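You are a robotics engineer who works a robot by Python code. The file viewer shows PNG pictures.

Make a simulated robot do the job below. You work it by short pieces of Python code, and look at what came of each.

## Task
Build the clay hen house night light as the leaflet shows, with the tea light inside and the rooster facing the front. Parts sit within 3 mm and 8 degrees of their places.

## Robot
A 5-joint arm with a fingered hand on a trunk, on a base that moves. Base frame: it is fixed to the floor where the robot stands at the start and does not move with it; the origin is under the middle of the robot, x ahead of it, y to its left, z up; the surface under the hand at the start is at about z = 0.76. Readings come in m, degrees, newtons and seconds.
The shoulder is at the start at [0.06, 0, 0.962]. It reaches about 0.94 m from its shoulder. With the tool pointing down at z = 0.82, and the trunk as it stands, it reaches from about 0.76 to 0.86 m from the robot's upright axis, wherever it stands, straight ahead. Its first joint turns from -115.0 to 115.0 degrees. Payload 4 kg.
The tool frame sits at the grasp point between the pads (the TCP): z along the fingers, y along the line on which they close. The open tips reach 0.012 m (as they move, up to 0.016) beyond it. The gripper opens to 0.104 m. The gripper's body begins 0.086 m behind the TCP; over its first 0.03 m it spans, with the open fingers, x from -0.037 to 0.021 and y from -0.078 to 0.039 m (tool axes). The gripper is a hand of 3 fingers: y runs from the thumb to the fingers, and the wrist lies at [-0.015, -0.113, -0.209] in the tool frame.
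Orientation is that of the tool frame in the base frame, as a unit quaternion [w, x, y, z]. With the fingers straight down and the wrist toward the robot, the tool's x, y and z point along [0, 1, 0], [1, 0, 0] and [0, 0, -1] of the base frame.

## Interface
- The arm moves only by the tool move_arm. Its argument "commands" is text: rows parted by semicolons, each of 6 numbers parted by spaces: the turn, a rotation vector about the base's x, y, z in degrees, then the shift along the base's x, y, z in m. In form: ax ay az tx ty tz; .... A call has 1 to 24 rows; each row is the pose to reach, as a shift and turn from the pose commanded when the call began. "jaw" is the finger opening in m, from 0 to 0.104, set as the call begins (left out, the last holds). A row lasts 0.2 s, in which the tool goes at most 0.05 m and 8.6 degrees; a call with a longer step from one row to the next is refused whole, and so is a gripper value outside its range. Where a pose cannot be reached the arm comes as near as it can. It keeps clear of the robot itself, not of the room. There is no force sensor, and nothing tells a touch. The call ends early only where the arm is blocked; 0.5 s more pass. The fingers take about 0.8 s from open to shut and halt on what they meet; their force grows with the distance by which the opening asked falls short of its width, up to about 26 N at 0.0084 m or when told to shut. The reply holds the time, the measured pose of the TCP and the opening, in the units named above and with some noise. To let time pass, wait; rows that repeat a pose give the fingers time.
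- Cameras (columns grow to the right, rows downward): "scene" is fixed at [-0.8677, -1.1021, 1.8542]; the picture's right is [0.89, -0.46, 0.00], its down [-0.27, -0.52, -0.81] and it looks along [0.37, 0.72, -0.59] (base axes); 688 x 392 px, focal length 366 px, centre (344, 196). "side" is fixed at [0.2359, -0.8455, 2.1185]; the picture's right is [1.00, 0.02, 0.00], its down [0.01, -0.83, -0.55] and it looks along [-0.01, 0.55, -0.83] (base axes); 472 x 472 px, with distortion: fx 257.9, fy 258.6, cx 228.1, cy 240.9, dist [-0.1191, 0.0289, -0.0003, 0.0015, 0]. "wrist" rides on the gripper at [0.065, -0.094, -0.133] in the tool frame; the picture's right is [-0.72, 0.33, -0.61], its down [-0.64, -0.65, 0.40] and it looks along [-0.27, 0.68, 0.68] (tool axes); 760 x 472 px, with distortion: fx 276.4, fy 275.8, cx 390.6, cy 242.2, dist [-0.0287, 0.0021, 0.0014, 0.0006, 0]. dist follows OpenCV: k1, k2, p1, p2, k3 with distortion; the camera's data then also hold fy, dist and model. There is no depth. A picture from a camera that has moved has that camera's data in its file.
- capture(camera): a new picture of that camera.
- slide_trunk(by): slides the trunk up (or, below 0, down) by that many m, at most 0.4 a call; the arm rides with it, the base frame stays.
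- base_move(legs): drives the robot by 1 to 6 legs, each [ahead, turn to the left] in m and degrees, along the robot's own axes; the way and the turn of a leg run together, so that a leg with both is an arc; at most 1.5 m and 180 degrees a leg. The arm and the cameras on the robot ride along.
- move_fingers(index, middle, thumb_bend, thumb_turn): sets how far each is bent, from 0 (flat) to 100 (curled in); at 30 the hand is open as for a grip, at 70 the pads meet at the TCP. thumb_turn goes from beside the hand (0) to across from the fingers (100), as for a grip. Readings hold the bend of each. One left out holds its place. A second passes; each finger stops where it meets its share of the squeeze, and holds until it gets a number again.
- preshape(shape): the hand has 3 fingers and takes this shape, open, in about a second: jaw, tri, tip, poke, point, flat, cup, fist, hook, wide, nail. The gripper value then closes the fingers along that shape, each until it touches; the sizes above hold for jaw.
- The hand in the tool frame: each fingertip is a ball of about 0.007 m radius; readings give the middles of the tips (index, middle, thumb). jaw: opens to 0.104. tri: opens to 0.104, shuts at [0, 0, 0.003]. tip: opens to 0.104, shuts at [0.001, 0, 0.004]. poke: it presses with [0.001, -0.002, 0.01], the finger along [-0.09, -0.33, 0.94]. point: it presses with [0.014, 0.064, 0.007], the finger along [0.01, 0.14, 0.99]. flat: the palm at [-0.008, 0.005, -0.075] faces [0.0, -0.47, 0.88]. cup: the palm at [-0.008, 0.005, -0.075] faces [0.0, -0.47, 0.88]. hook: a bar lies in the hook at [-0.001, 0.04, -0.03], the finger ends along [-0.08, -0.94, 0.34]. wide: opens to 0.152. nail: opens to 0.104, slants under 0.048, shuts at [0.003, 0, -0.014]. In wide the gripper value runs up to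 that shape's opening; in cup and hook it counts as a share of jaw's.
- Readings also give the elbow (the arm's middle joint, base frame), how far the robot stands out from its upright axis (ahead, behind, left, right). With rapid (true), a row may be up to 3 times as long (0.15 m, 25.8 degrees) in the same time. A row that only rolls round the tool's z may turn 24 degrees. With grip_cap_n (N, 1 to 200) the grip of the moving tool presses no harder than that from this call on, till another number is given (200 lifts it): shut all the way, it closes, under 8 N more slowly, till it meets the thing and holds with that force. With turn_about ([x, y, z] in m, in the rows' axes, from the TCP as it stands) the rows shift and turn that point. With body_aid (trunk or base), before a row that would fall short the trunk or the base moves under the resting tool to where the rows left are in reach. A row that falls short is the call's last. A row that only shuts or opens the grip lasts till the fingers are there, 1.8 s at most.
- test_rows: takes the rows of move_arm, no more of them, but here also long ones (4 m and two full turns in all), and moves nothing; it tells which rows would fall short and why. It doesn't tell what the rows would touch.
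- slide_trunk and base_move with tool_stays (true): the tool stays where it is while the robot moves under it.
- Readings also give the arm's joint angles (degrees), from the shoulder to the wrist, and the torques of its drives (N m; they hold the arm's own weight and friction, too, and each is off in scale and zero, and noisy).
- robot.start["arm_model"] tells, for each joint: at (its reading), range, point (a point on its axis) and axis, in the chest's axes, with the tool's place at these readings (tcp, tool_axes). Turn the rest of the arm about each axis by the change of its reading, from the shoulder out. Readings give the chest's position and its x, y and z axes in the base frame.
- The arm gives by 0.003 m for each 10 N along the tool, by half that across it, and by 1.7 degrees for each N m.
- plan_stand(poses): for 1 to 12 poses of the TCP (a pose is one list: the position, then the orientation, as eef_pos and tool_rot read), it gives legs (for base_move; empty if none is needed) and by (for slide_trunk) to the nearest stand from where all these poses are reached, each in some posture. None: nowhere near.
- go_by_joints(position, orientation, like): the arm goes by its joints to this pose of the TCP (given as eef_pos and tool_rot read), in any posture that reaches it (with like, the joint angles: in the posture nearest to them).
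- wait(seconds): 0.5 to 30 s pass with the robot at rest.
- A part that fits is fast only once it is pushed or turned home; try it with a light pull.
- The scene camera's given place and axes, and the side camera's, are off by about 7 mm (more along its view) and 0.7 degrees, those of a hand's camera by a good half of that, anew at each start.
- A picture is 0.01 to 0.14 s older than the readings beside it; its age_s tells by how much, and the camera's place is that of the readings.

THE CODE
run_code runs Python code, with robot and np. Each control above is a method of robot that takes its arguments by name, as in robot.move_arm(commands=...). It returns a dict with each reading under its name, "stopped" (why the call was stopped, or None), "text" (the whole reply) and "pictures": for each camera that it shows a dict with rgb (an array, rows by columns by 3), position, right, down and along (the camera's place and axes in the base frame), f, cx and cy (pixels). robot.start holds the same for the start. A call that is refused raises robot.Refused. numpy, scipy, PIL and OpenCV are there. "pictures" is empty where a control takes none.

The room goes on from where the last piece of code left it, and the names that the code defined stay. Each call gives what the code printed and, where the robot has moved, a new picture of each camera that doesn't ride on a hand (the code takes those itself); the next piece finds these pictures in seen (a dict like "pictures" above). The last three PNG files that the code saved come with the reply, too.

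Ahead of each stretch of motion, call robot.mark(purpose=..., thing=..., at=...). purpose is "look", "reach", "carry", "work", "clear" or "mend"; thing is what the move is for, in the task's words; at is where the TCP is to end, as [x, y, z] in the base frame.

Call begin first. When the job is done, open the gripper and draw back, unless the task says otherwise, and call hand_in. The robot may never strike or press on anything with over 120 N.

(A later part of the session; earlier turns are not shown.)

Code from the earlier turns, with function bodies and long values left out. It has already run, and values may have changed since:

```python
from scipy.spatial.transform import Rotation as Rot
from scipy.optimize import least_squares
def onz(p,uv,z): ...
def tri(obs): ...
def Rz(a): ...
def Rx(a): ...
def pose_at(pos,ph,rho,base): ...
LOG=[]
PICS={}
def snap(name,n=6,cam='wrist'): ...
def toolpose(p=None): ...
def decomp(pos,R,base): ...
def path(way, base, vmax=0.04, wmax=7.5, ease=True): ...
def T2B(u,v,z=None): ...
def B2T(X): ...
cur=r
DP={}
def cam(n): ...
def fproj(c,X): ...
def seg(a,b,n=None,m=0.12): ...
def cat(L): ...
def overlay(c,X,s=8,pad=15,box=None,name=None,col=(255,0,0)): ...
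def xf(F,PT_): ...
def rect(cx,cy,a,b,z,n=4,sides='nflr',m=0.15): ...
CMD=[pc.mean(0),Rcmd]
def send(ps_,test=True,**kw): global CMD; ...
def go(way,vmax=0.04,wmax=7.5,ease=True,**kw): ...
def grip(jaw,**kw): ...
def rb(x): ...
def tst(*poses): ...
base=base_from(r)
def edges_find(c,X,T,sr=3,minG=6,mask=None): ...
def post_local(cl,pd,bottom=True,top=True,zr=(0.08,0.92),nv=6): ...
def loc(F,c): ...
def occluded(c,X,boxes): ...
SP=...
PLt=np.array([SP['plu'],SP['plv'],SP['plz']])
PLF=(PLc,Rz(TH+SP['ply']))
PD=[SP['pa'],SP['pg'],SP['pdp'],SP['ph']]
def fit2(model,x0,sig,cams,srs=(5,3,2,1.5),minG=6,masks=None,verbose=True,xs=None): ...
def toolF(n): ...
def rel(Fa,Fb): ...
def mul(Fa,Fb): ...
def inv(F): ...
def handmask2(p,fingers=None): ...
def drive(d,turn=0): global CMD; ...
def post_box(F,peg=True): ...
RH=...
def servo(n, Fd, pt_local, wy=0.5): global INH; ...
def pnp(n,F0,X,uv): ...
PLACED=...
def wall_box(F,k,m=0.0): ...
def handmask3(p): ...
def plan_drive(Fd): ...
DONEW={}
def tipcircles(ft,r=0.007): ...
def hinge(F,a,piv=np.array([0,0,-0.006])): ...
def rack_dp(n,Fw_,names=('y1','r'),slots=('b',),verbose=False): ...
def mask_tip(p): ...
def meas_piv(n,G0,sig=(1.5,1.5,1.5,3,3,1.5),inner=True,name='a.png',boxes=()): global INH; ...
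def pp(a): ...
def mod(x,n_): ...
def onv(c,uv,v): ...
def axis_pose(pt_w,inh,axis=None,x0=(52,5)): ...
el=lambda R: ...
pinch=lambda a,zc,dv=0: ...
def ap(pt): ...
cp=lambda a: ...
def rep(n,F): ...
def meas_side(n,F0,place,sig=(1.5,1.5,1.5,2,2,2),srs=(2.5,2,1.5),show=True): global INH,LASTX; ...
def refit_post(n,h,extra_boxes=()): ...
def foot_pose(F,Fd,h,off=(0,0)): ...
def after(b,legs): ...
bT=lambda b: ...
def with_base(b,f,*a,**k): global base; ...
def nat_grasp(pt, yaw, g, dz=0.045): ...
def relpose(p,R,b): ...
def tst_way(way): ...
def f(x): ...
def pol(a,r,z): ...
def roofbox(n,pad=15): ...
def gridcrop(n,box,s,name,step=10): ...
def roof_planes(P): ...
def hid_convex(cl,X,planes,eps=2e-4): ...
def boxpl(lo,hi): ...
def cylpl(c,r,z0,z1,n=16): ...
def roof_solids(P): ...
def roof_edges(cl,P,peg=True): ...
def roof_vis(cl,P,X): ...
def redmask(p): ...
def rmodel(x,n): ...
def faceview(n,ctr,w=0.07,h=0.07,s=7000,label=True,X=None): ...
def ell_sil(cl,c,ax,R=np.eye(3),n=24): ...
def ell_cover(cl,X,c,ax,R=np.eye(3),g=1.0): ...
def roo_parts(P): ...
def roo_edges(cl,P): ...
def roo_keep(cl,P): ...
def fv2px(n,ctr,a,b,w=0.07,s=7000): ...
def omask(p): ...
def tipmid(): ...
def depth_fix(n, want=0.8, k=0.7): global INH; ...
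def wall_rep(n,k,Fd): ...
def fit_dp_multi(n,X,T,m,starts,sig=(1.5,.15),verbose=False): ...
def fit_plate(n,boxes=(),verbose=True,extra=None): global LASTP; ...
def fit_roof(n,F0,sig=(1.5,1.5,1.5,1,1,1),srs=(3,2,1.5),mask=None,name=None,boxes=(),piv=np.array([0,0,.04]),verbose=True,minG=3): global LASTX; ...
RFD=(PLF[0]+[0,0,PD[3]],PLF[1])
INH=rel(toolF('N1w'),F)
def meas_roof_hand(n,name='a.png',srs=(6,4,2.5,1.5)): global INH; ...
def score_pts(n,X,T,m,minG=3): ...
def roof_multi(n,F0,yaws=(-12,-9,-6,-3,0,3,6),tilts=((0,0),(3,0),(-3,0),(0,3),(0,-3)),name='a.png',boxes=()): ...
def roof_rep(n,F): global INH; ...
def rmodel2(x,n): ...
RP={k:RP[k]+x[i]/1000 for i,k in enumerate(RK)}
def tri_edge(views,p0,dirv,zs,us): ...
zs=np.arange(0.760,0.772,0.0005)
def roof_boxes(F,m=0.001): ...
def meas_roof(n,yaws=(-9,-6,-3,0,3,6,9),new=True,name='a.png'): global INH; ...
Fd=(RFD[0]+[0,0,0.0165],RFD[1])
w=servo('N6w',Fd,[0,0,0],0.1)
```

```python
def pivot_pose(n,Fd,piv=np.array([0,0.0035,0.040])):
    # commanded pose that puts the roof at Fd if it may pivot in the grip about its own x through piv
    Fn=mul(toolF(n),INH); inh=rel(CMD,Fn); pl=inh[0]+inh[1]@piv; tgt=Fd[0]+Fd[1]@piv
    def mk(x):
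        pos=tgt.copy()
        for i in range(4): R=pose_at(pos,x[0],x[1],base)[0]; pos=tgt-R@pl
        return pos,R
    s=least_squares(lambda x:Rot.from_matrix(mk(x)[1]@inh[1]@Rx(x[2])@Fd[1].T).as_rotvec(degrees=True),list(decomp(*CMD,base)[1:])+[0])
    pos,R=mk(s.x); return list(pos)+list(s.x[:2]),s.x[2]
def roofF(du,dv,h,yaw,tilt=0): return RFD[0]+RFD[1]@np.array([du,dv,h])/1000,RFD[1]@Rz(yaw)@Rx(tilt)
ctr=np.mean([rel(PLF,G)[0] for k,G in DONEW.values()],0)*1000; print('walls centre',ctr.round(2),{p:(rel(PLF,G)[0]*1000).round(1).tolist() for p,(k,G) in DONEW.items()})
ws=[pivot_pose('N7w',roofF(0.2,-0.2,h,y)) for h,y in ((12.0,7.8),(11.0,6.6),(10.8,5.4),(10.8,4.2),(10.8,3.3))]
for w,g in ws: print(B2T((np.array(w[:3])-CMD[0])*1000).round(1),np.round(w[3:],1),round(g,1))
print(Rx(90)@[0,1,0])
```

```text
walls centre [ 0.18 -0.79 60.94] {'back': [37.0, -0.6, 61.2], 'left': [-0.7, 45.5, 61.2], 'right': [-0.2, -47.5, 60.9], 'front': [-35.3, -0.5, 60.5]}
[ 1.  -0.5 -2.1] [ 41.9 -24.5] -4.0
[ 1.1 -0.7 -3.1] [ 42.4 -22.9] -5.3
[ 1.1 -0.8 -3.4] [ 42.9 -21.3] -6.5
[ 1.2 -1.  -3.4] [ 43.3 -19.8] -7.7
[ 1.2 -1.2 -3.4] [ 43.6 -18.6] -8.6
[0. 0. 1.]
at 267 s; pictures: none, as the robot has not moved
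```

```python
ws=[pivot_pose('N7w',roofF(0.1,-0.5,h,y))[0] for h,y in ((12.0,7.8),(11.0,6.6),(10.8,5.4),(10.8,4.2),(10.8,3.3))]
P=lambda w:(np.array(w[:3]),pose_at(w[:3],w[3],w[4],base)[0])
send([P(w) for w in ws])
def meas_roof(n,yaws=(-6,-3,0,3,6),tilts=((0,0),),new=True,name='a.png'):
    global INH
    if new: snap(n,3)
    DP[n]=np.zeros(6); F=roof_multi(n,mul(toolF(n),INH),yaws=yaws,tilts=tilts,name=None); XR=LASTX.copy(); I=rel(toolF(n),F); T0=toolF(n)
    wb=[wall_box(G,kk,.0005) for kk,G in DONEW.values()]
    fit_plate(n,wb+roof_boxes(F,.002)); F=mul(toolF(n),I); XR=xf(mul(toolF(n),inv(T0)),(XR,XR))[0]; roof_rep(n,F); G=rel(RFD,F)
    print(' roof off its place mm',(G[0]*1000).round(2),'turn',Rot.from_matrix(G[1]).as_rotvec(degrees=True).round(2))
    print(' lip corners (du,dv,over walls)',[((G[0]+G[1]@[sx*.03,sy*.04,-.01]-[sx*.03,sy*.04,0])*1000).round(1).tolist() for sx in(1,-1) for sy in(1,-1)])
    overlay(cam(n),np.vstack([XR,LASTP]),name=name,pad=15,s=5,col=(0,255,255)); return F
F=meas_roof('N8w',tilts=((0,0),(-4,0),(-8,0)))
```

```text
t 268.9 pos [0.5742, 0.0036, 0.9116] q [0.135, 0.579, 0.804, -0.015] w 0.0087 bend [68.0, 68.0, 65.0, 100.0] J [-74.1, -0.3, 0.0, 130.5, 0.0, 3.2, -19.0] tau [0.48, -6.15, -0.68, -7.62, 0.0, -0.43, 0.17] base [0.0758, 0.0226, -70.0] chest [0.0789, 0.0243, 0.9619]  
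 rows 5 meas-cmd mm [ 1.8 -0.6  1.7] [ 1.  -1.2  2.4] deg [-0.35 -0.25  0.28] tips [[0.0075, 0.009, 0.004], [-0.0111, 0.0098, 0.0028], [-0.0017, -0.0149, 0.0032]]
scores [82, 79, 79, 76, 73]
 fit [-0.0629 -0.0232 -0.0869 -0.0249 -0.2106  0.0505]  sd [0.0954 0.0608 0.1115 0.0763 0.0879 0.0657] n 121 med px 0.21
 plate fit [-1.62  0.2  -0.55  0.17 -0.1   0.16] score 67.8 of 94
N8w change [-5.34 -2.    4.04] tips in roof [[13.1, 7.9, 47.2], [11.0, -9.4, 53.8], [-11.9, 2.6, 48.4]] [ 0.5401 -0.1926  0.8579] [ 3.07 -2.69  7.49]
 roof off its place mm [1.06 0.85 6.82] turn [ 3.07 -2.69  7.48]
 lip corners (du,dv,over walls) [[-4.0, 4.9, 0.4], [6.5, 5.7, -3.7], [-3.5, -2.8, -2.6], [7.0, -2.0, -6.7]]
a.png (149, 197, 419, 464) 4
at 269 s; pictures: scene, side, a.png
```

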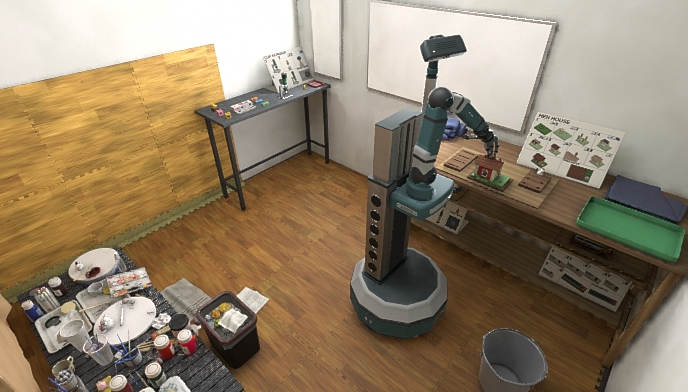

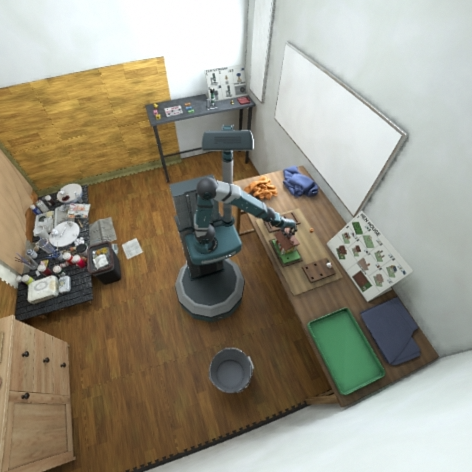

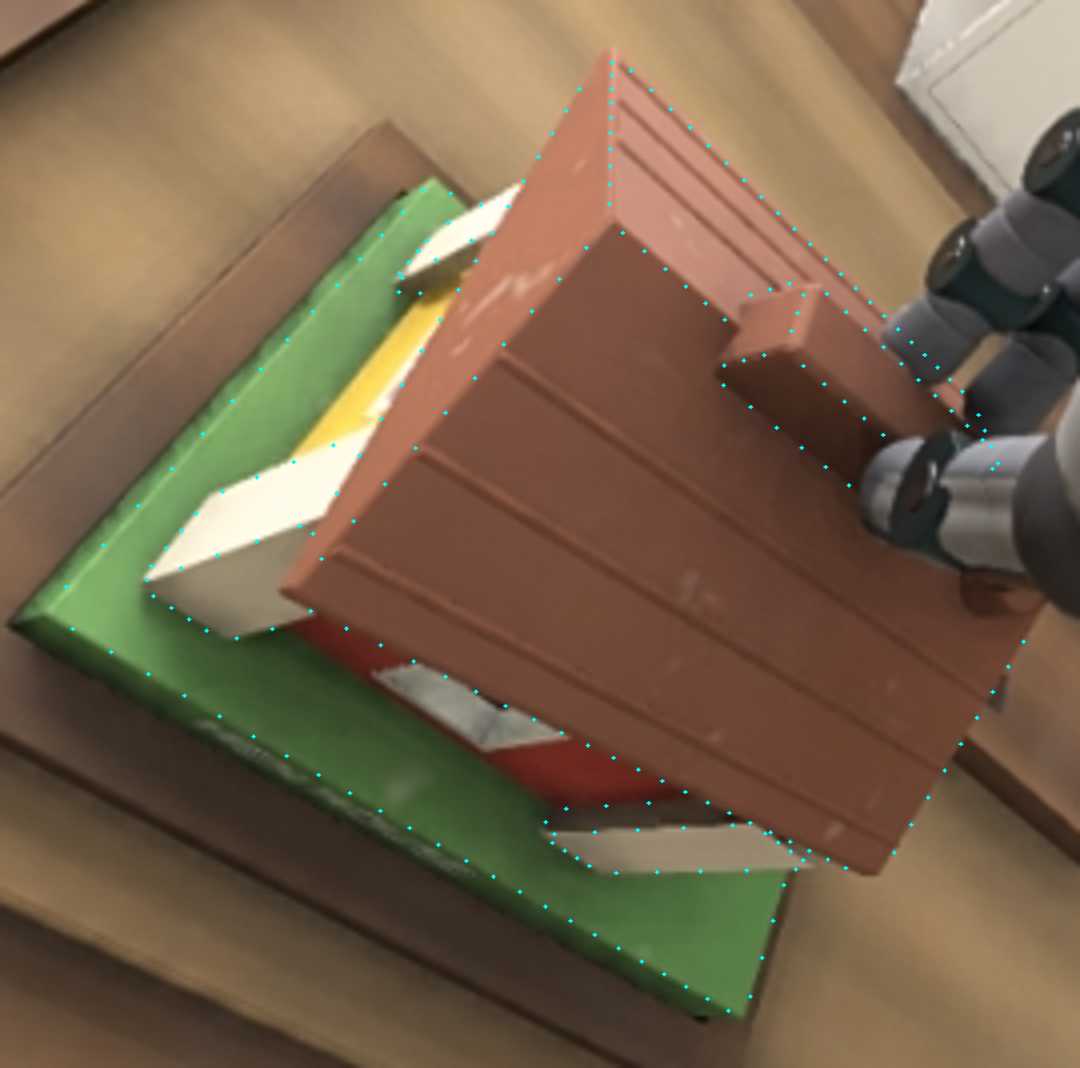

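```python
robot.mark(purpose='mend',thing='roof',at=[float(x) for x in CMD[0]])
send([(CMD[0]+[0,0,0.002],CMD[1])],jaw=0.028)
F=meas_roof('N9w',yaws=(-9,-6,-3,0,3),tilts=((0,0),(-3,3)))
print(cur['joint torques'])
```

```text
t 269.6 pos [0.5746, 0.0034, 0.9113] q [0.136, 0.579, 0.803, -0.016] w 0.016 bend [65.0, 65.0, 62.0, 100.0] J [-74.1, -0.2, 0.0, 130.4, 0.0, 3.4, -19.0] tau [0.38, -7.67, -0.54, -9.61, 0.01, -1.13, 0.25] base [0.0758, 0.0226, -70.0] chest [0.0792, 0.0243, 0.9619]  
 rows 1 meas-cmd mm [ 2.3 -0.3 -0.6] [ 1.4 -1.4  0.1] deg [-0.19 -0.11  0.38] tips [[0.0076, 0.0127, 0.0039], [-0.0124, 0.0143, 0.0049], [-0.0021, -0.0191, 0.0033]]
scores [97, 96, 96, 87, 86]
 fit [ 0.0042 -0.0005 -0.0917 -0.0384 -0.1246  0.011 ]  sd [0.0821 0.0592 0.1001 0.0783 0.0775 0.0683] n 128 med px 0.17
 plate fit [-1.58  0.01 -0.82 -0.03  0.01 -0.01] score 63.4 of 90
N9w change [-2.95  2.83  0.23] tips in roof [[15.5, 4.3, 48.3], [13.7, -15.3, 52.3], [-17.4, -0.3, 46.8]] [ 0.5394 -0.1921  0.8577] [-0.01  0.19  7.66]
 roof off its place mm [0.3  1.38 6.66] turn [-0.01  0.19  7.64]
 lip corners (du,dv,over walls) [[-5.3, 5.0, -3.4], [5.3, 5.7, -3.4], [-4.8, -3.0, -3.2], [5.8, -2.3, -3.2]]
a.png (150, 199, 418, 464) 4
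[0.38, -7.67, -0.54, -9.61, 0.01, -1.13, 0.25]
at 270 s; pictures: scene, side, a.png
```

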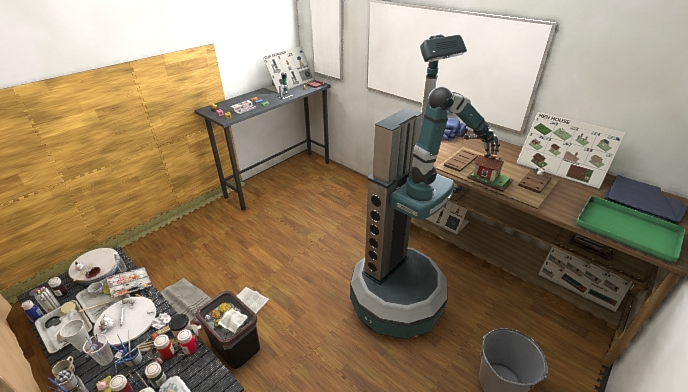

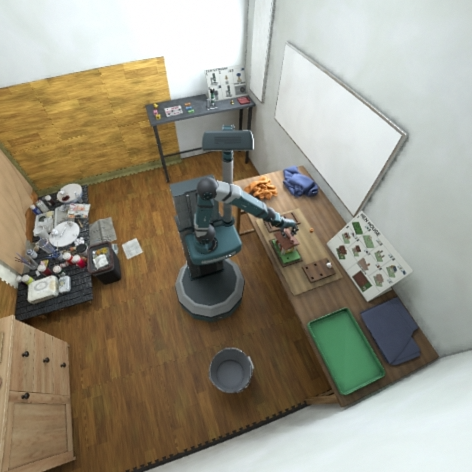

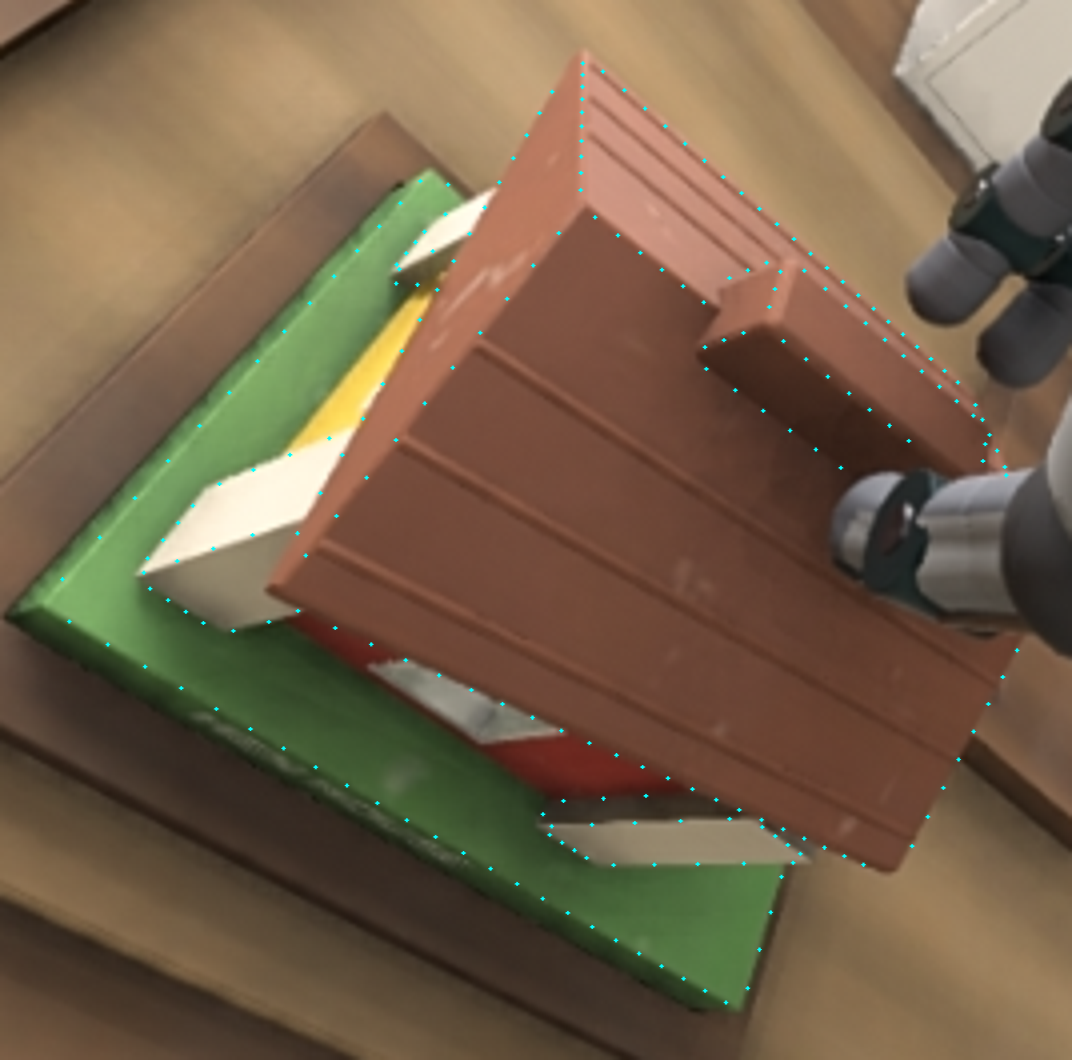

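```python
def fresh():
    r=robot.test_rows(commands='0 0 0 0 0 0'); return r
r=fresh(); print({k:v for k,v in r.items() if k not in('text','pictures')}); print(r['text'][:600])
FR0=F
tipcircles
```

```text
{'stopped': None, 'every row is in reach': '', 'fingertips at the last pose, as now bent (base frame)': [[0.592, 0.016, 0.909], [0.597, 0.0, 0.913], [0.553, -0.004, 0.905]]}
every row is in reach
fingertips at the last pose, as now bent (base frame): [[0.592, 0.016, 0.909], [0.597, 0.0, 0.913], [0.553, -0.004, 0.905]]
at 270 s; pictures: scene, side
```

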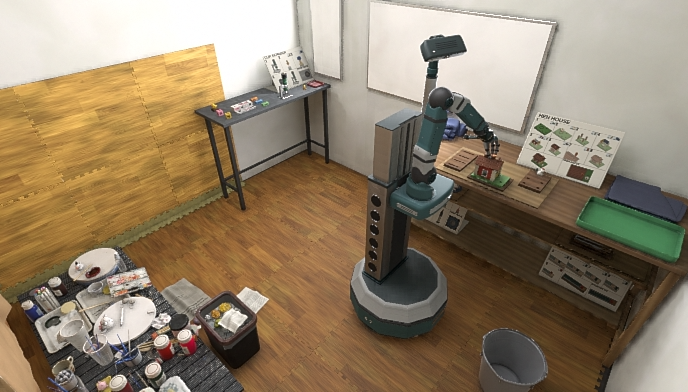

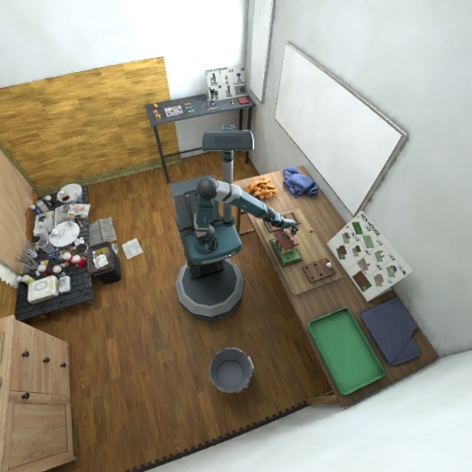

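```python
def spanner(Fr_,tips,dl,extra=0,ym=-0.013,z=0.040,hx=0.0136):
    mid_,th=np.array(tips[1]),np.array(tips[2]); Dn=np.linalg.norm(mid_-th); L=np.sqrt(Dn**2-(2*hx)**2)
    A=np.array([hx,ym,z]);B=np.array([-hx,ym+L,z]); C=Fr_[0]+Fr_[1]@((A+B)/2); dv=Rz(extra)@Fr_[1]@(A-B)/Dn; g=(mid_+th)/2
    def mk(x):
        pos=C.copy()
        for i in range(4): R=pose_at(pos,x[0],x[1],base)[0]; pos=C-R@g-dl
        return pos,R
    s=least_squares(lambda x:(mk(x)[1]@(mid_-th)/Dn-dv)*57,[50,10]); return list(mk(s.x)[0])+list(s.x)
tips=np.array([[0.006,0.021,0.004],[-0.0113,0.021,0.004],[0,-0.022,0.003]])
dl=toolF('N9w')[0]-CMD[0]; print('true-cmd',(dl*1000).round(1))
G=rel(RFD,FR0); S0=(G[0][0]*1000,G[0][1]*1000,G[0][2]*1000,7.64)
def roof_at(f): return roofF(S0[0]+(0.1-S0[0])*f,S0[1]+(-0.5-S0[1])*f,S0[2],S0[3]*(1-f))
wa=spanner(roof_at(0),tips,dl,extra=6); wb_=spanner(roof_at(0),tips,dl); wc=spanner(roof_at(0.3),tips,dl); wd=spanner(roof_at(0.55),tips,dl)
az0,ph0,rho0=decomp(*CMD,base)
ps=path([list(CMD[0])+[ph0,rho0],wa],base,0.01,6,False)+[P(wb_),P(wc),P(wd)]
for p_,R_ in ps: print(np.round(decomp(p_,R_,base)[1:],1),(((p_+dl+tips@R_.T)-FR0[0])@FR0[1]*1000).round(1).tolist())
print(tst(*ps))
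```

```text
true-cmd [ 0.8 -0.3 -1.4]
[ 44.8 -13.2] [[23.7, 1.8, 48.4], [19.5, -14.7, 51.2], [-19.3, 6.1, 44.7]]
[46.1 -7.6] [[24.0, 2.2, 46.9], [18.6, -14.1, 48.5], [-18.6, 9.8, 43.3]]
[47.3 -2.1] [[24.2, 2.5, 45.3], [17.5, -13.4, 45.7], [-17.7, 13.5, 42.1]]
[48.6  3.4] [[24.3, 2.9, 43.6], [16.4, -12.5, 42.9], [-16.7, 17.1, 41.0]]
[49.8  9. ] [[24.2, 3.2, 41.8], [15.2, -11.5, 40.1], [-15.5, 20.7, 39.9]]
[47.6 16.2] [[23.7, 0.5, 43.3], [13.5, -13.0, 40.0], [-13.7, 22.2, 40.0]]
[46.6 19. ] [[23.5, -1.1, 44.0], [12.8, -14.1, 40.0], [-13.0, 22.2, 40.0]]
[45.7 21.4] [[23.2, -2.4, 44.5], [12.2, -15.0, 40.0], [-12.3, 22.1, 40.0]]
every row is in reach
at 270 s; pictures: scene, side
```

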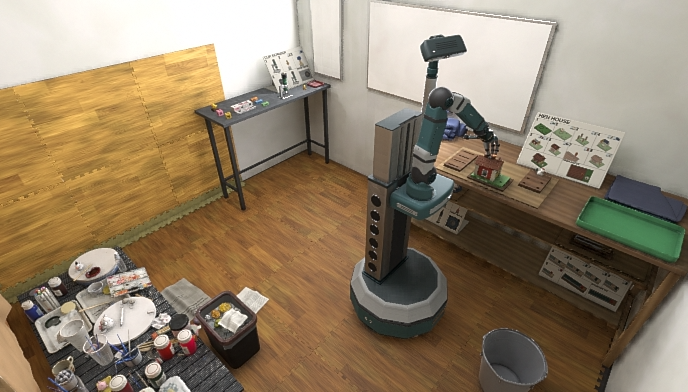

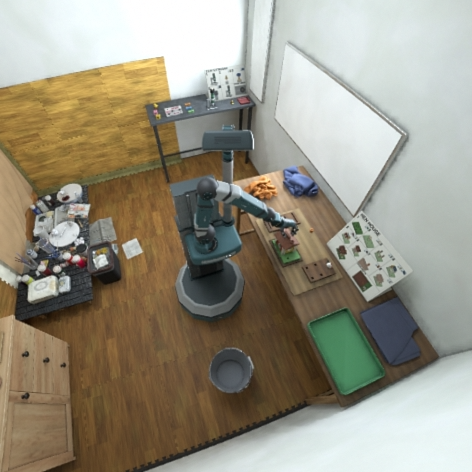

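```python
def see_roof(n,F0,yaws=(-4,-2,0,2,4),hs=(0,),new=True,name='a.png'):
    if new: snap(n,3)
    DP[n]=np.zeros(6); wb=[wall_box(G,kk,.0005) for kk,G in DONEW.values()]
    fit_plate(n,wb+roof_boxes(F0,.004)); best=None
    for h in hs:
        F=roof_multi(n,(F0[0]+[0,0,h/1000],F0[1]),yaws=yaws,tilts=((0,0),),name=None); cl=loc(F,cam(n)); X,T=roof_edges(cl,RP); k=roof_vis(cl,RP,X); sc=score_pts(n,*xf(F,(X[k],T[k])),handmask3(PICS[n]))
        if best is None or sc>best[0]: best=(sc,F,LASTX.copy())
    _,F,XR=best; G=rel(RFD,F); I=rel(toolF(n),F)
    print(n,'roof off its place mm',(G[0]*1000).round(2),'turn',Rot.from_matrix(G[1]).as_rotvec(degrees=True).round(2),'tips in roof',((np.array(PICS[n]['reading']['fingertips'])-I[0])@I[1]*1000).round(1).tolist())
    overlay(cam(n),np.vstack([XR,LASTP]),name=name,pad=15,s=5,col=(0,255,255)); return F
robot.mark(purpose='mend',thing='roof',at=[float(x) for x in ps[-1][0]])
send(ps)
F=see_roof('O0w',roof_at(0.45),hs=(0,-6))
```

```text
t 271.9 pos [0.571, 0.0115, 0.9046] q [-0.043, 0.782, 0.607, 0.132] w 0.0291 bend [59.0, 59.0, 58.0, 100.0] J [-72.0, 0.3, 0.0, 131.8, 0.0, 3.3, 21.6] tau [0.26, -7.55, -0.38, -9.41, -0.07, -1.06, 0.13] base [0.0758, 0.0226, -70.0] chest [0.0791, 0.0243, 0.9619]  
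 rows 8 meas-cmd mm [ 1.2 -0.8 -0.2] [-0.4 -0.3  0.6] deg [ 0.02 -0.21 -0.18] tips [[0.0056, 0.0207, 0.0041], [-0.0108, 0.0216, 0.0039], [-0.0006, -0.0215, 0.0027]]
 plate fit [ 0.32 -0.02 -0.69  0.03 -0.03 -0.25] score 29.7 of 40
scores [79, 79, 79, 79, 79]
 fit [ 0.0695 -0.0027 -0.0105  0.0284  0.0812  0.0509]  sd [0.0858 0.0717 0.1458 0.1195 0.1123 0.0646] n 114 med px 0.27
scores [80, 80, 74, 73, 71]
 fit [ 0.0362  0.0106  0.007  -0.0315  0.0255  0.0044]  sd [0.0858 0.0717 0.1458 0.1194 0.1123 0.0646] n 114 med px 0.27
O0w roof off its place mm [0.08 0.2  5.91] turn [0.8  2.04 4.82] tips in roof [[22.1, -0.4, 46.3], [13.0, -13.4, 42.3], [-13.9, 21.8, 40.6]]
a.png (254, 252, 476, 461) 5
at 272 s; pictures: scene, side, a.png
```

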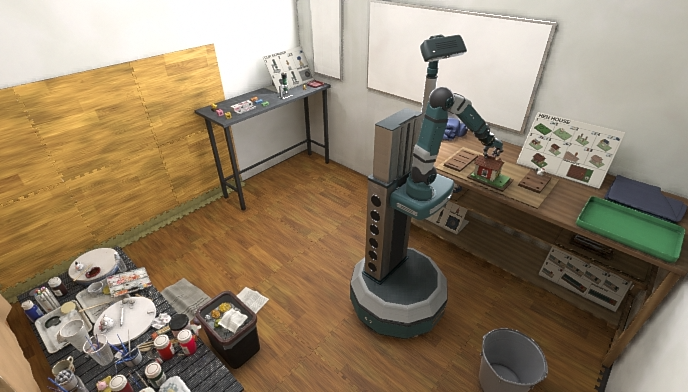

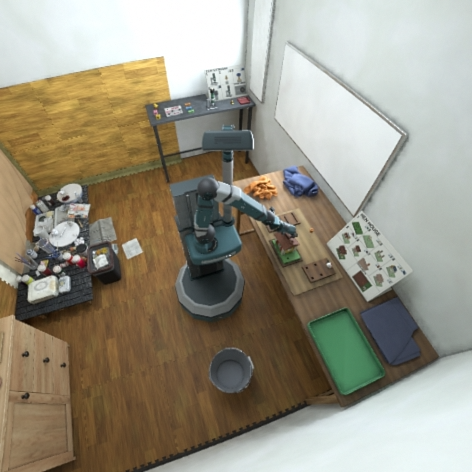

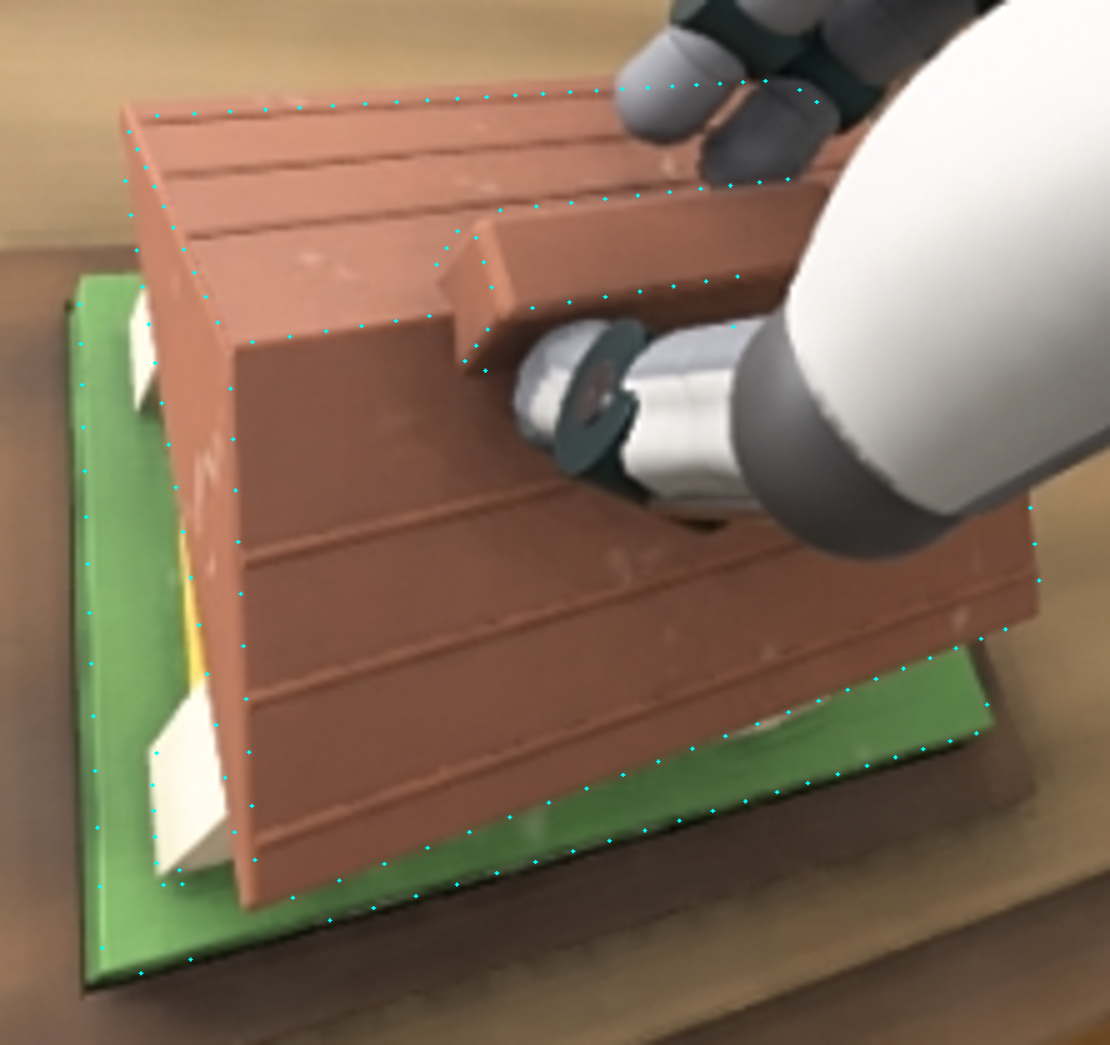

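```python
n='O0w'
# outline of the tray under the plate, from views with a good fit of the house
def tray_pts(x):
    u0,u1,v0,v1,z=x[:5]; C=[T2B(u0,v0,z),T2B(u0,v1,z),T2B(u1,v1,z),T2B(u1,v0,z)]
    return cat([seg(C[i],C[(i+1)%4],16,.05) for i in range(4)])
X1,e=tri([(cam('M4w'),np.array([[231.,354.]])),(cam('M0w'),np.array([[221.,469.5]]))]); print(B2T(X1),e)
print(B2T(onz(cam('M4w'),[[231,354],[309,256],[402,454]],0.778)[0]),B2T(onz(cam('M4w'),[[309,256]],0.778)[0]),B2T(onz(cam('M4w'),[[402,453]],0.778)[0]))
G0=roof_at(0.4)
F=fit_roof(n,G0,sig=(1.5,1.5,1.0,.3,.3,1.5),srs=(4,2.5,1.5),name='a.png'); F=fit_roof(n,F,sig=(1,1,1,1,1,1),srs=(1.5,1.5),name='a.png'); G=rel(RFD,F); print((G[0]*1000).round(2),Rot.from_matrix(G[1]).as_rotvec(degrees=True).round(2))
gridcrop(n,(230,230,500,472),5,'b.png')
```

```text
[ 0.4711 -0.1175  0.7729] [array([[-0.15, -0.  ]]), array([[ 0.2, -0.1]])]
[ 0.4698 -0.1178  0.778 ] [ 0.6042 -0.1175  0.778 ] [ 0.4718 -0.3113  0.778 ]
 fit [ 1.2931 -0.3785 -0.8912 -0.2056  1.7094  0.0898]  sd [0.0816 0.0712 0.1525 0.1257 0.1045 0.0611] n 115 med px 0.26
a.png (253, 242, 486, 455) 5
 fit [ 0.2536 -0.0388  0.1094  0.1635  0.4743  0.1391]  sd [0.0853 0.0718 0.1447 0.1193 0.1117 0.0644] n 114 med px 0.26
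a.png (253, 242, 486, 455) 5
[0.08 0.2  5.91] [0.79 2.04 4.82]
b.png O0w (230, 230, 500, 472) 5
at 272 s; pictures: a.png, b.png
```

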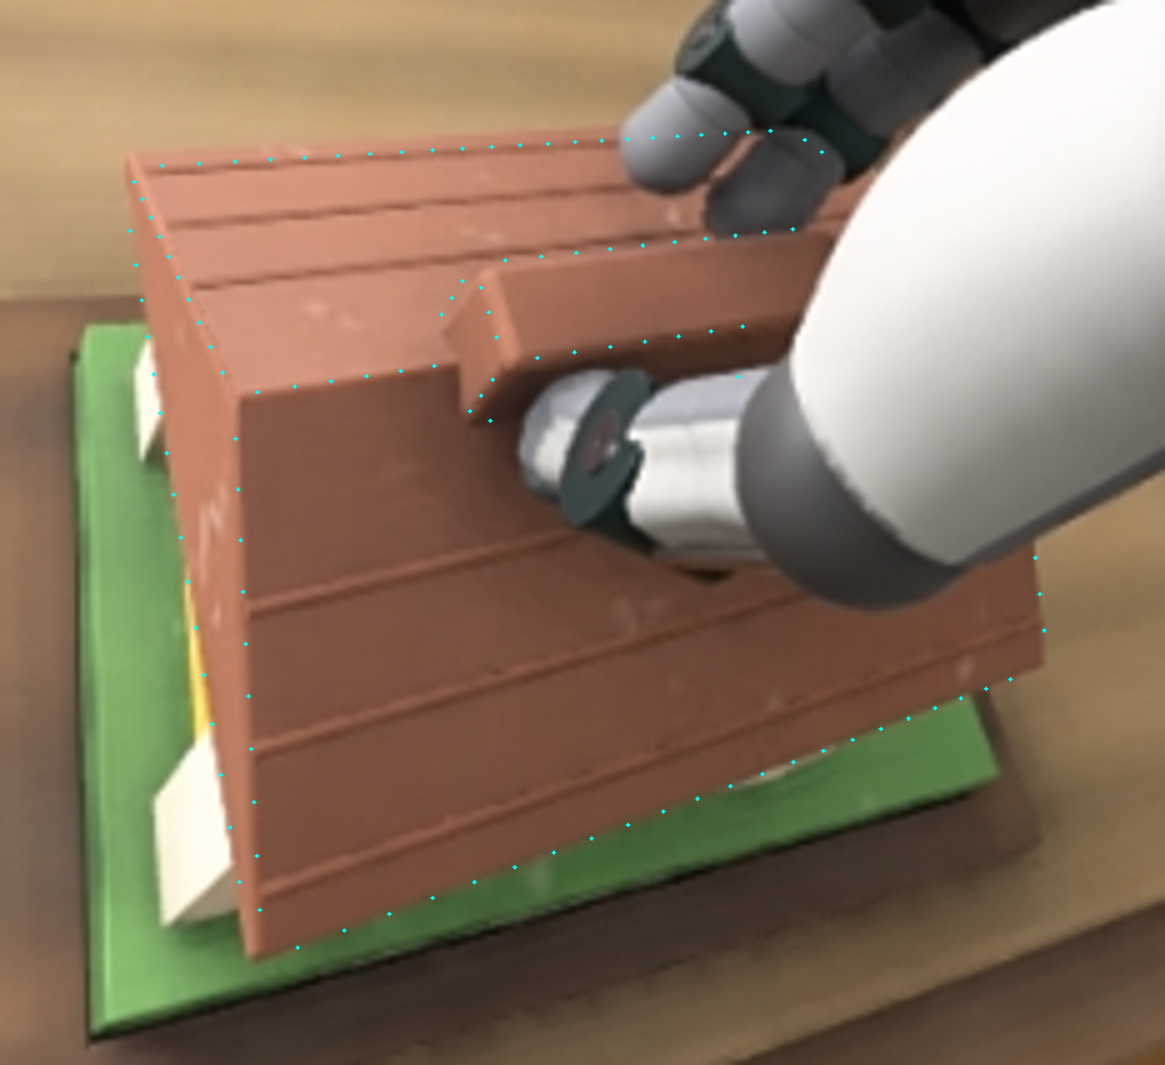

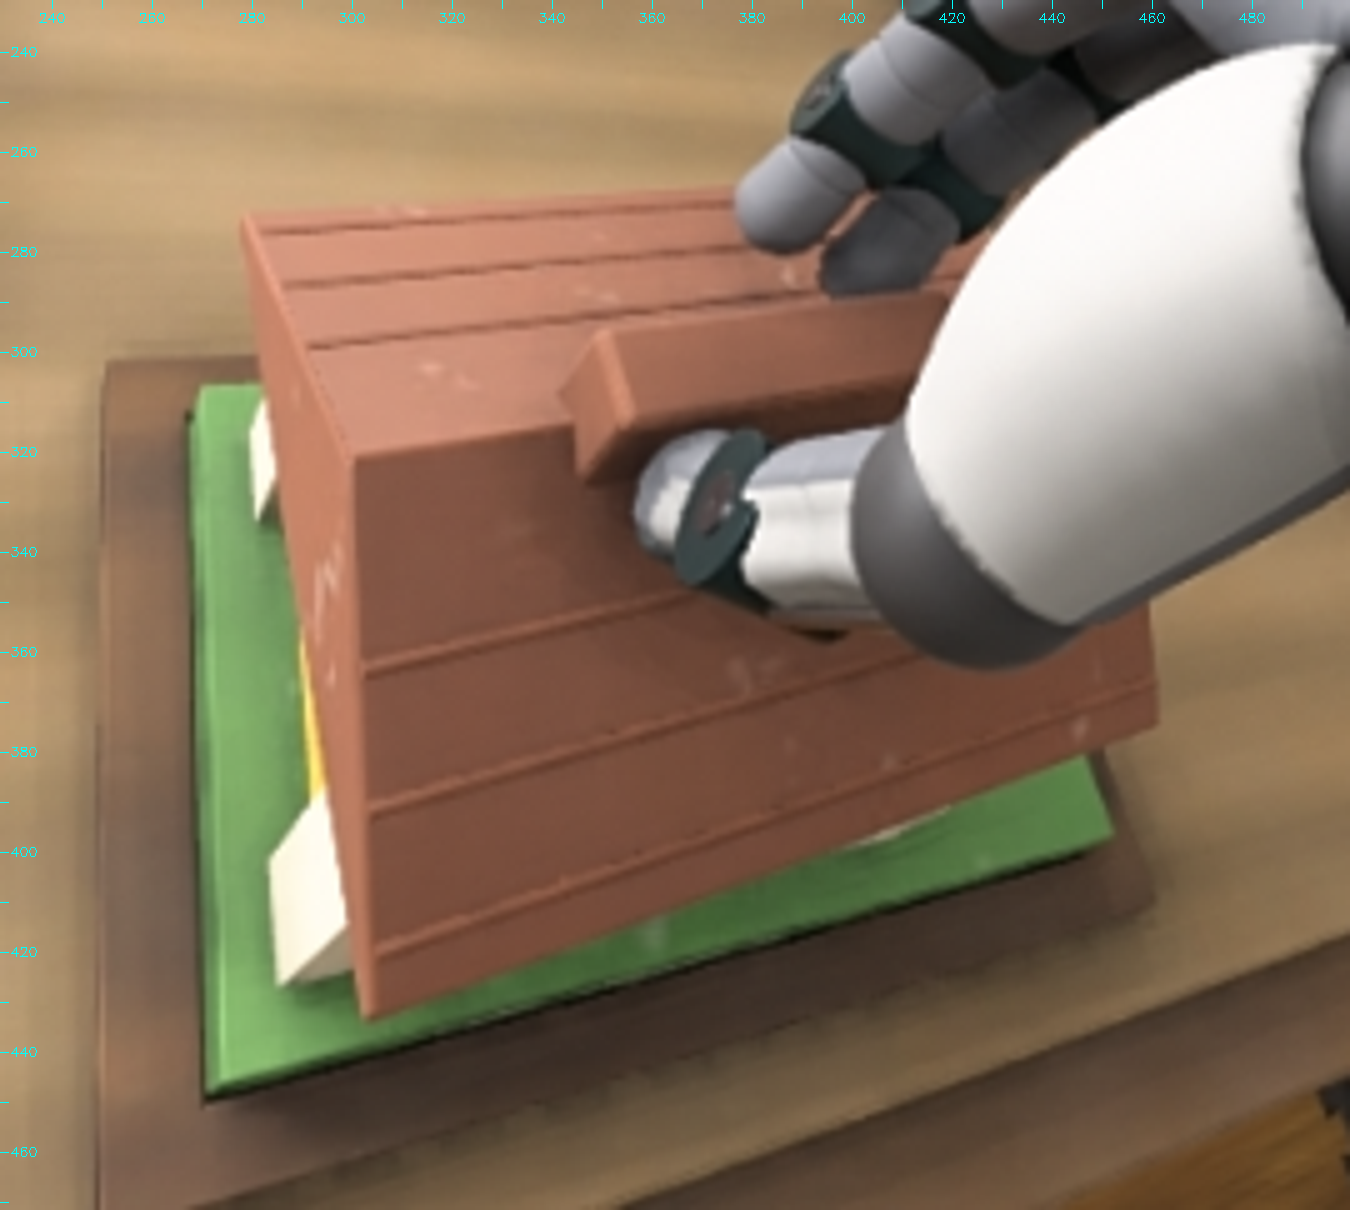

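```python
tv=['M0w','M4w','M5w','M9w','N6w','N7w','K6w','K4w']
x0=np.array([0.4705,0.6065,-0.3135,-0.1178,0.775])
hb=[(PLF,(-.056,-.108,-.012),(.056,.064,0)),(PLF,(-.046,-.056,0),(.046,.056,.062)),(RFD,(-.06,-.07,0),(.06,.07,.06))]
TK={n_:~occluded(cam(n_),tray_pts(x0)[0],hb if n_[0]=='N' else hb[:2]) for n_ in tv}
xt=fit2(lambda x,n_:tuple(a_[TK[n_]] for a_ in tray_pts(x)),x0,[.002]*5,{n_:cam(n_) for n_ in tv},(3,2,1.5),4,{n_:handmask3(PICS[n_]) for n_ in tv})
overlay(cam('M9w'),tray_pts(xt)[0][TK['M9w']],name='c.png',s=4,col=(0,255,255))
Xl=[(RP['a'],RP['l'],RP['e']),(0,RP['l'],RP['hr']),(-RP['a'],RP['l'],RP['e']),(-RP['a'],-RP['l'],RP['e']),(RP['hw'],RP['h0'],RP['hz']),(-RP['hw'],RP['h0'],RP['hz'])]
def fit_house(n,boxes,skipfront=True,verbose=True):
    global LASTP
    DP[n]=np.zeros(6); c=cam(n); S=SP; w,l,r=S['pw'],S['pl'],S['pr']
    L=[seg((w,l,0),(w,-r,0),24,.03),seg((-w,l,0),(w,l,0),14,.04),seg((-w,-r,0),(w,-r,0),14,.04),rect(*RH[:2],RH[2],RH[2],0,3,m=.25)]+([] if skipfront else [seg((-w,l,0),(-w,-r,0),24,.03)])
    X,T=cat([xf(PLF,cat(L))]+[xf(F,post_local(loc(F,c),PD,nv=7)) for F in PLACED.values()])
    bx=list(boxes)+[(F,(-.005,-.005,0),(.005,.005,.06)) for F in PLACED.values()]
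    keep=~occluded(c,X,bx); low=X[:,2]<PLt[2]+1e-4; keep&=~(low&occluded(c,X,[post_box(F,False) for F in PLACED.values()]))
    Xt,Tt=tray_pts(xt); k=~occluded(c,Xt,list(boxes)+hb[:2]); X=np.vstack([X[keep],Xt[k]]);T=np.vstack([T[keep],Tt[k]])
    m=handmask2(PICS[n],True); t=toolpose(PICS[n])[0]
    st=[np.zeros(3),(np.array(PICS[n]['reading']['eef_pos'])-t)*1000]+[np.array(v,float) for v in([2,0,0],[-2,0,0],[0,2,0],[0,-2,0],[0,0,2],[0,0,-2])]
    fit_dp_multi(n,X,T,m,st,verbose=verbose)
    uv=fproj(cam(n),X).astype(int); LASTP=X[m[np.clip(uv[:,1],0,471),np.clip(uv[:,0],0,759)]==0]
wb=[wall_box(G,kk,.0005) for kk,G in DONEW.values()]
fit_house(n,wb+roof_boxes(F,.003))
F=pnp(n,F,Xl,[(278.8,272.2),(300.2,321),(302.8,432.5),(461,374),(349.5,296),(355.5,314.5)])
F=fit_roof(n,F,sig=(1,1,1,1,1,1),srs=(1.5,1.2)); G=rel(RFD,F); print((G[0]*1000).round(2),Rot.from_matrix(G[1]).as_rotvec(degrees=True).round(2))
I=rel(toolF(n),F); print(((np.array(cur['fingertips'])-I[0])@I[1]*1000).round(1).tolist(),'true-cmd',((toolF(n)[0]-CMD[0])*1000).round(1))
overlay(cam(n),np.vstack([LASTX,LASTP]),name='a.png',pad=15,s=5,col=(0,255,255));
```

```text
fit [ 0.47    0.6081 -0.3126 -0.1155  0.7702]  sd [0.0001 0.0001 0.0002 0.     0.0003] n 257 med px 0.27
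c.png (197, 224, 438, 465) 4
 plate fit [-0.62 -0.25 -1.25 -0.05 -0.02 -0.03] score 35.9 of 52
pnp res [-0.  -0.4  0.  -0.2  1.4  0.1 -0.2  0.5 -0.4 -1.  -0.4  1. ]
 fit [-0.1109  0.5185  1.0058 -0.2748  0.4164  0.1826]  sd [0.0781 0.0634 0.1461 0.104  0.1043 0.061 ] n 105 med px 0.19
[-0.9   0.87  7.59] [1.14 0.26 5.05]
[[23.6, -0.8, 43.4], [14.3, -13.9, 39.7], [-12.6, 21.4, 38.6]] true-cmd [ 0.6 -1.  -1.4]
a.png (232, 250, 476, 472) 5
at 272 s; pictures: c.png, a.png
```

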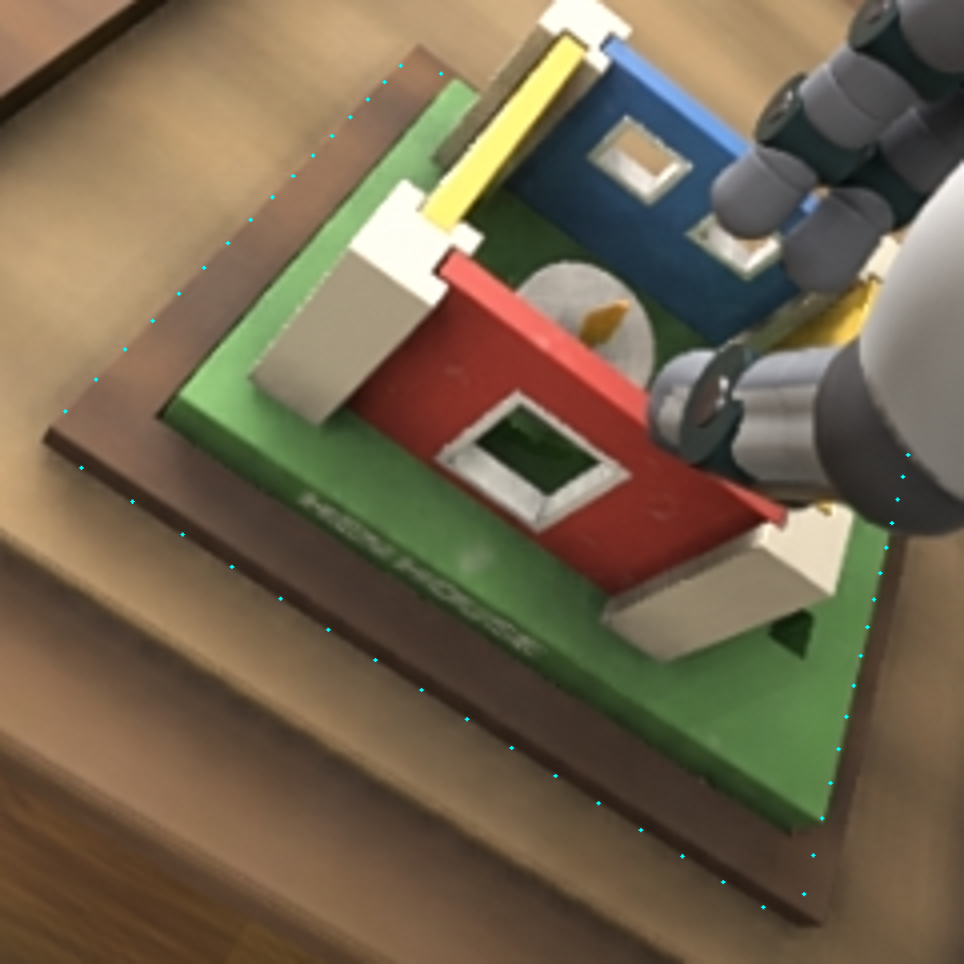

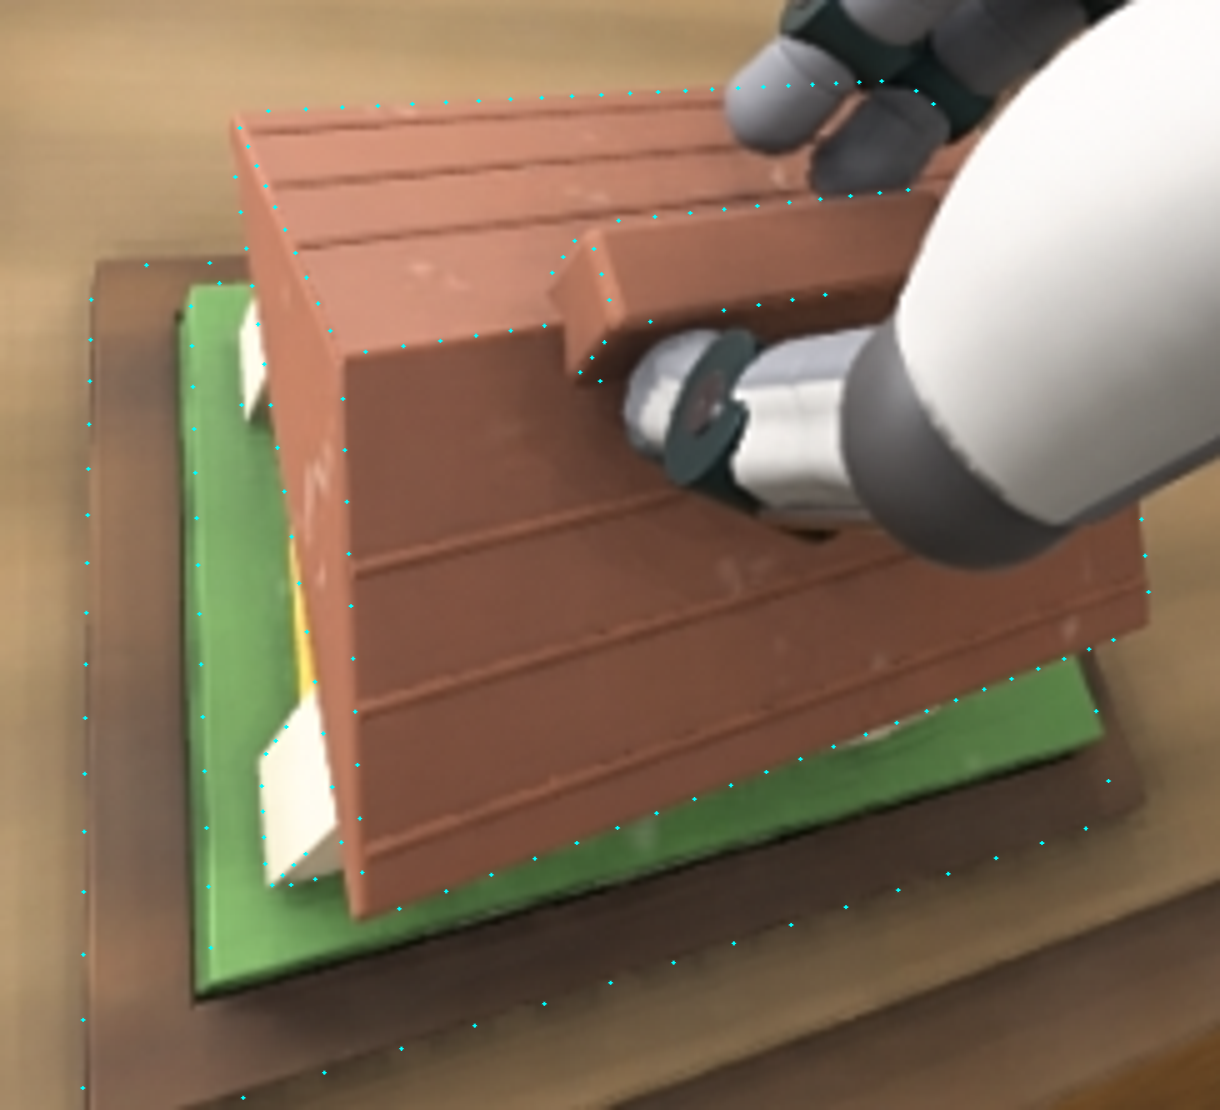

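```python
ps=[P(spanner(roofF(du,dv,6.66,y),tips,dl)) for du,dv,y in ((0.3,-0.2,2.2),(0.35,-0.6,1.0),(0.4,-0.8,-0.1),(0.4,-0.9,-1.1))]
send(ps)
n='O1w'; snap(n,3); DP[n]=np.zeros(6); gridcrop(n,(230,230,500,472),5,'a.png')
```

```text
t 273.0 pos [0.5735, 0.0096, 0.9041] q [-0.052, 0.8, 0.573, 0.171] w 0.0287 bend [59.0, 59.0, 58.0, 100.0] J [-71.6, -0.1, 0.0, 134.2, 0.0, -1.3, 27.1] tau [0.93, -8.18, -0.64, -8.61, 0.04, -1.02, 0.2] base [0.0758, 0.0226, -70.0] chest [0.0792, 0.0243, 0.9619]  
 rows 4 meas-cmd mm [ 0.1 -1.2 -1.6] [ 1.  -0.8 -0.2] deg [-0.2  -0.21  0.14] tips [[0.0056, 0.0207, 0.0041], [-0.0112, 0.0213, 0.0039], [-0.0006, -0.0215, 0.0027]]
a.png O1w (230, 230, 500, 472) 5
at 273 s; pictures: scene, side, a.png
```

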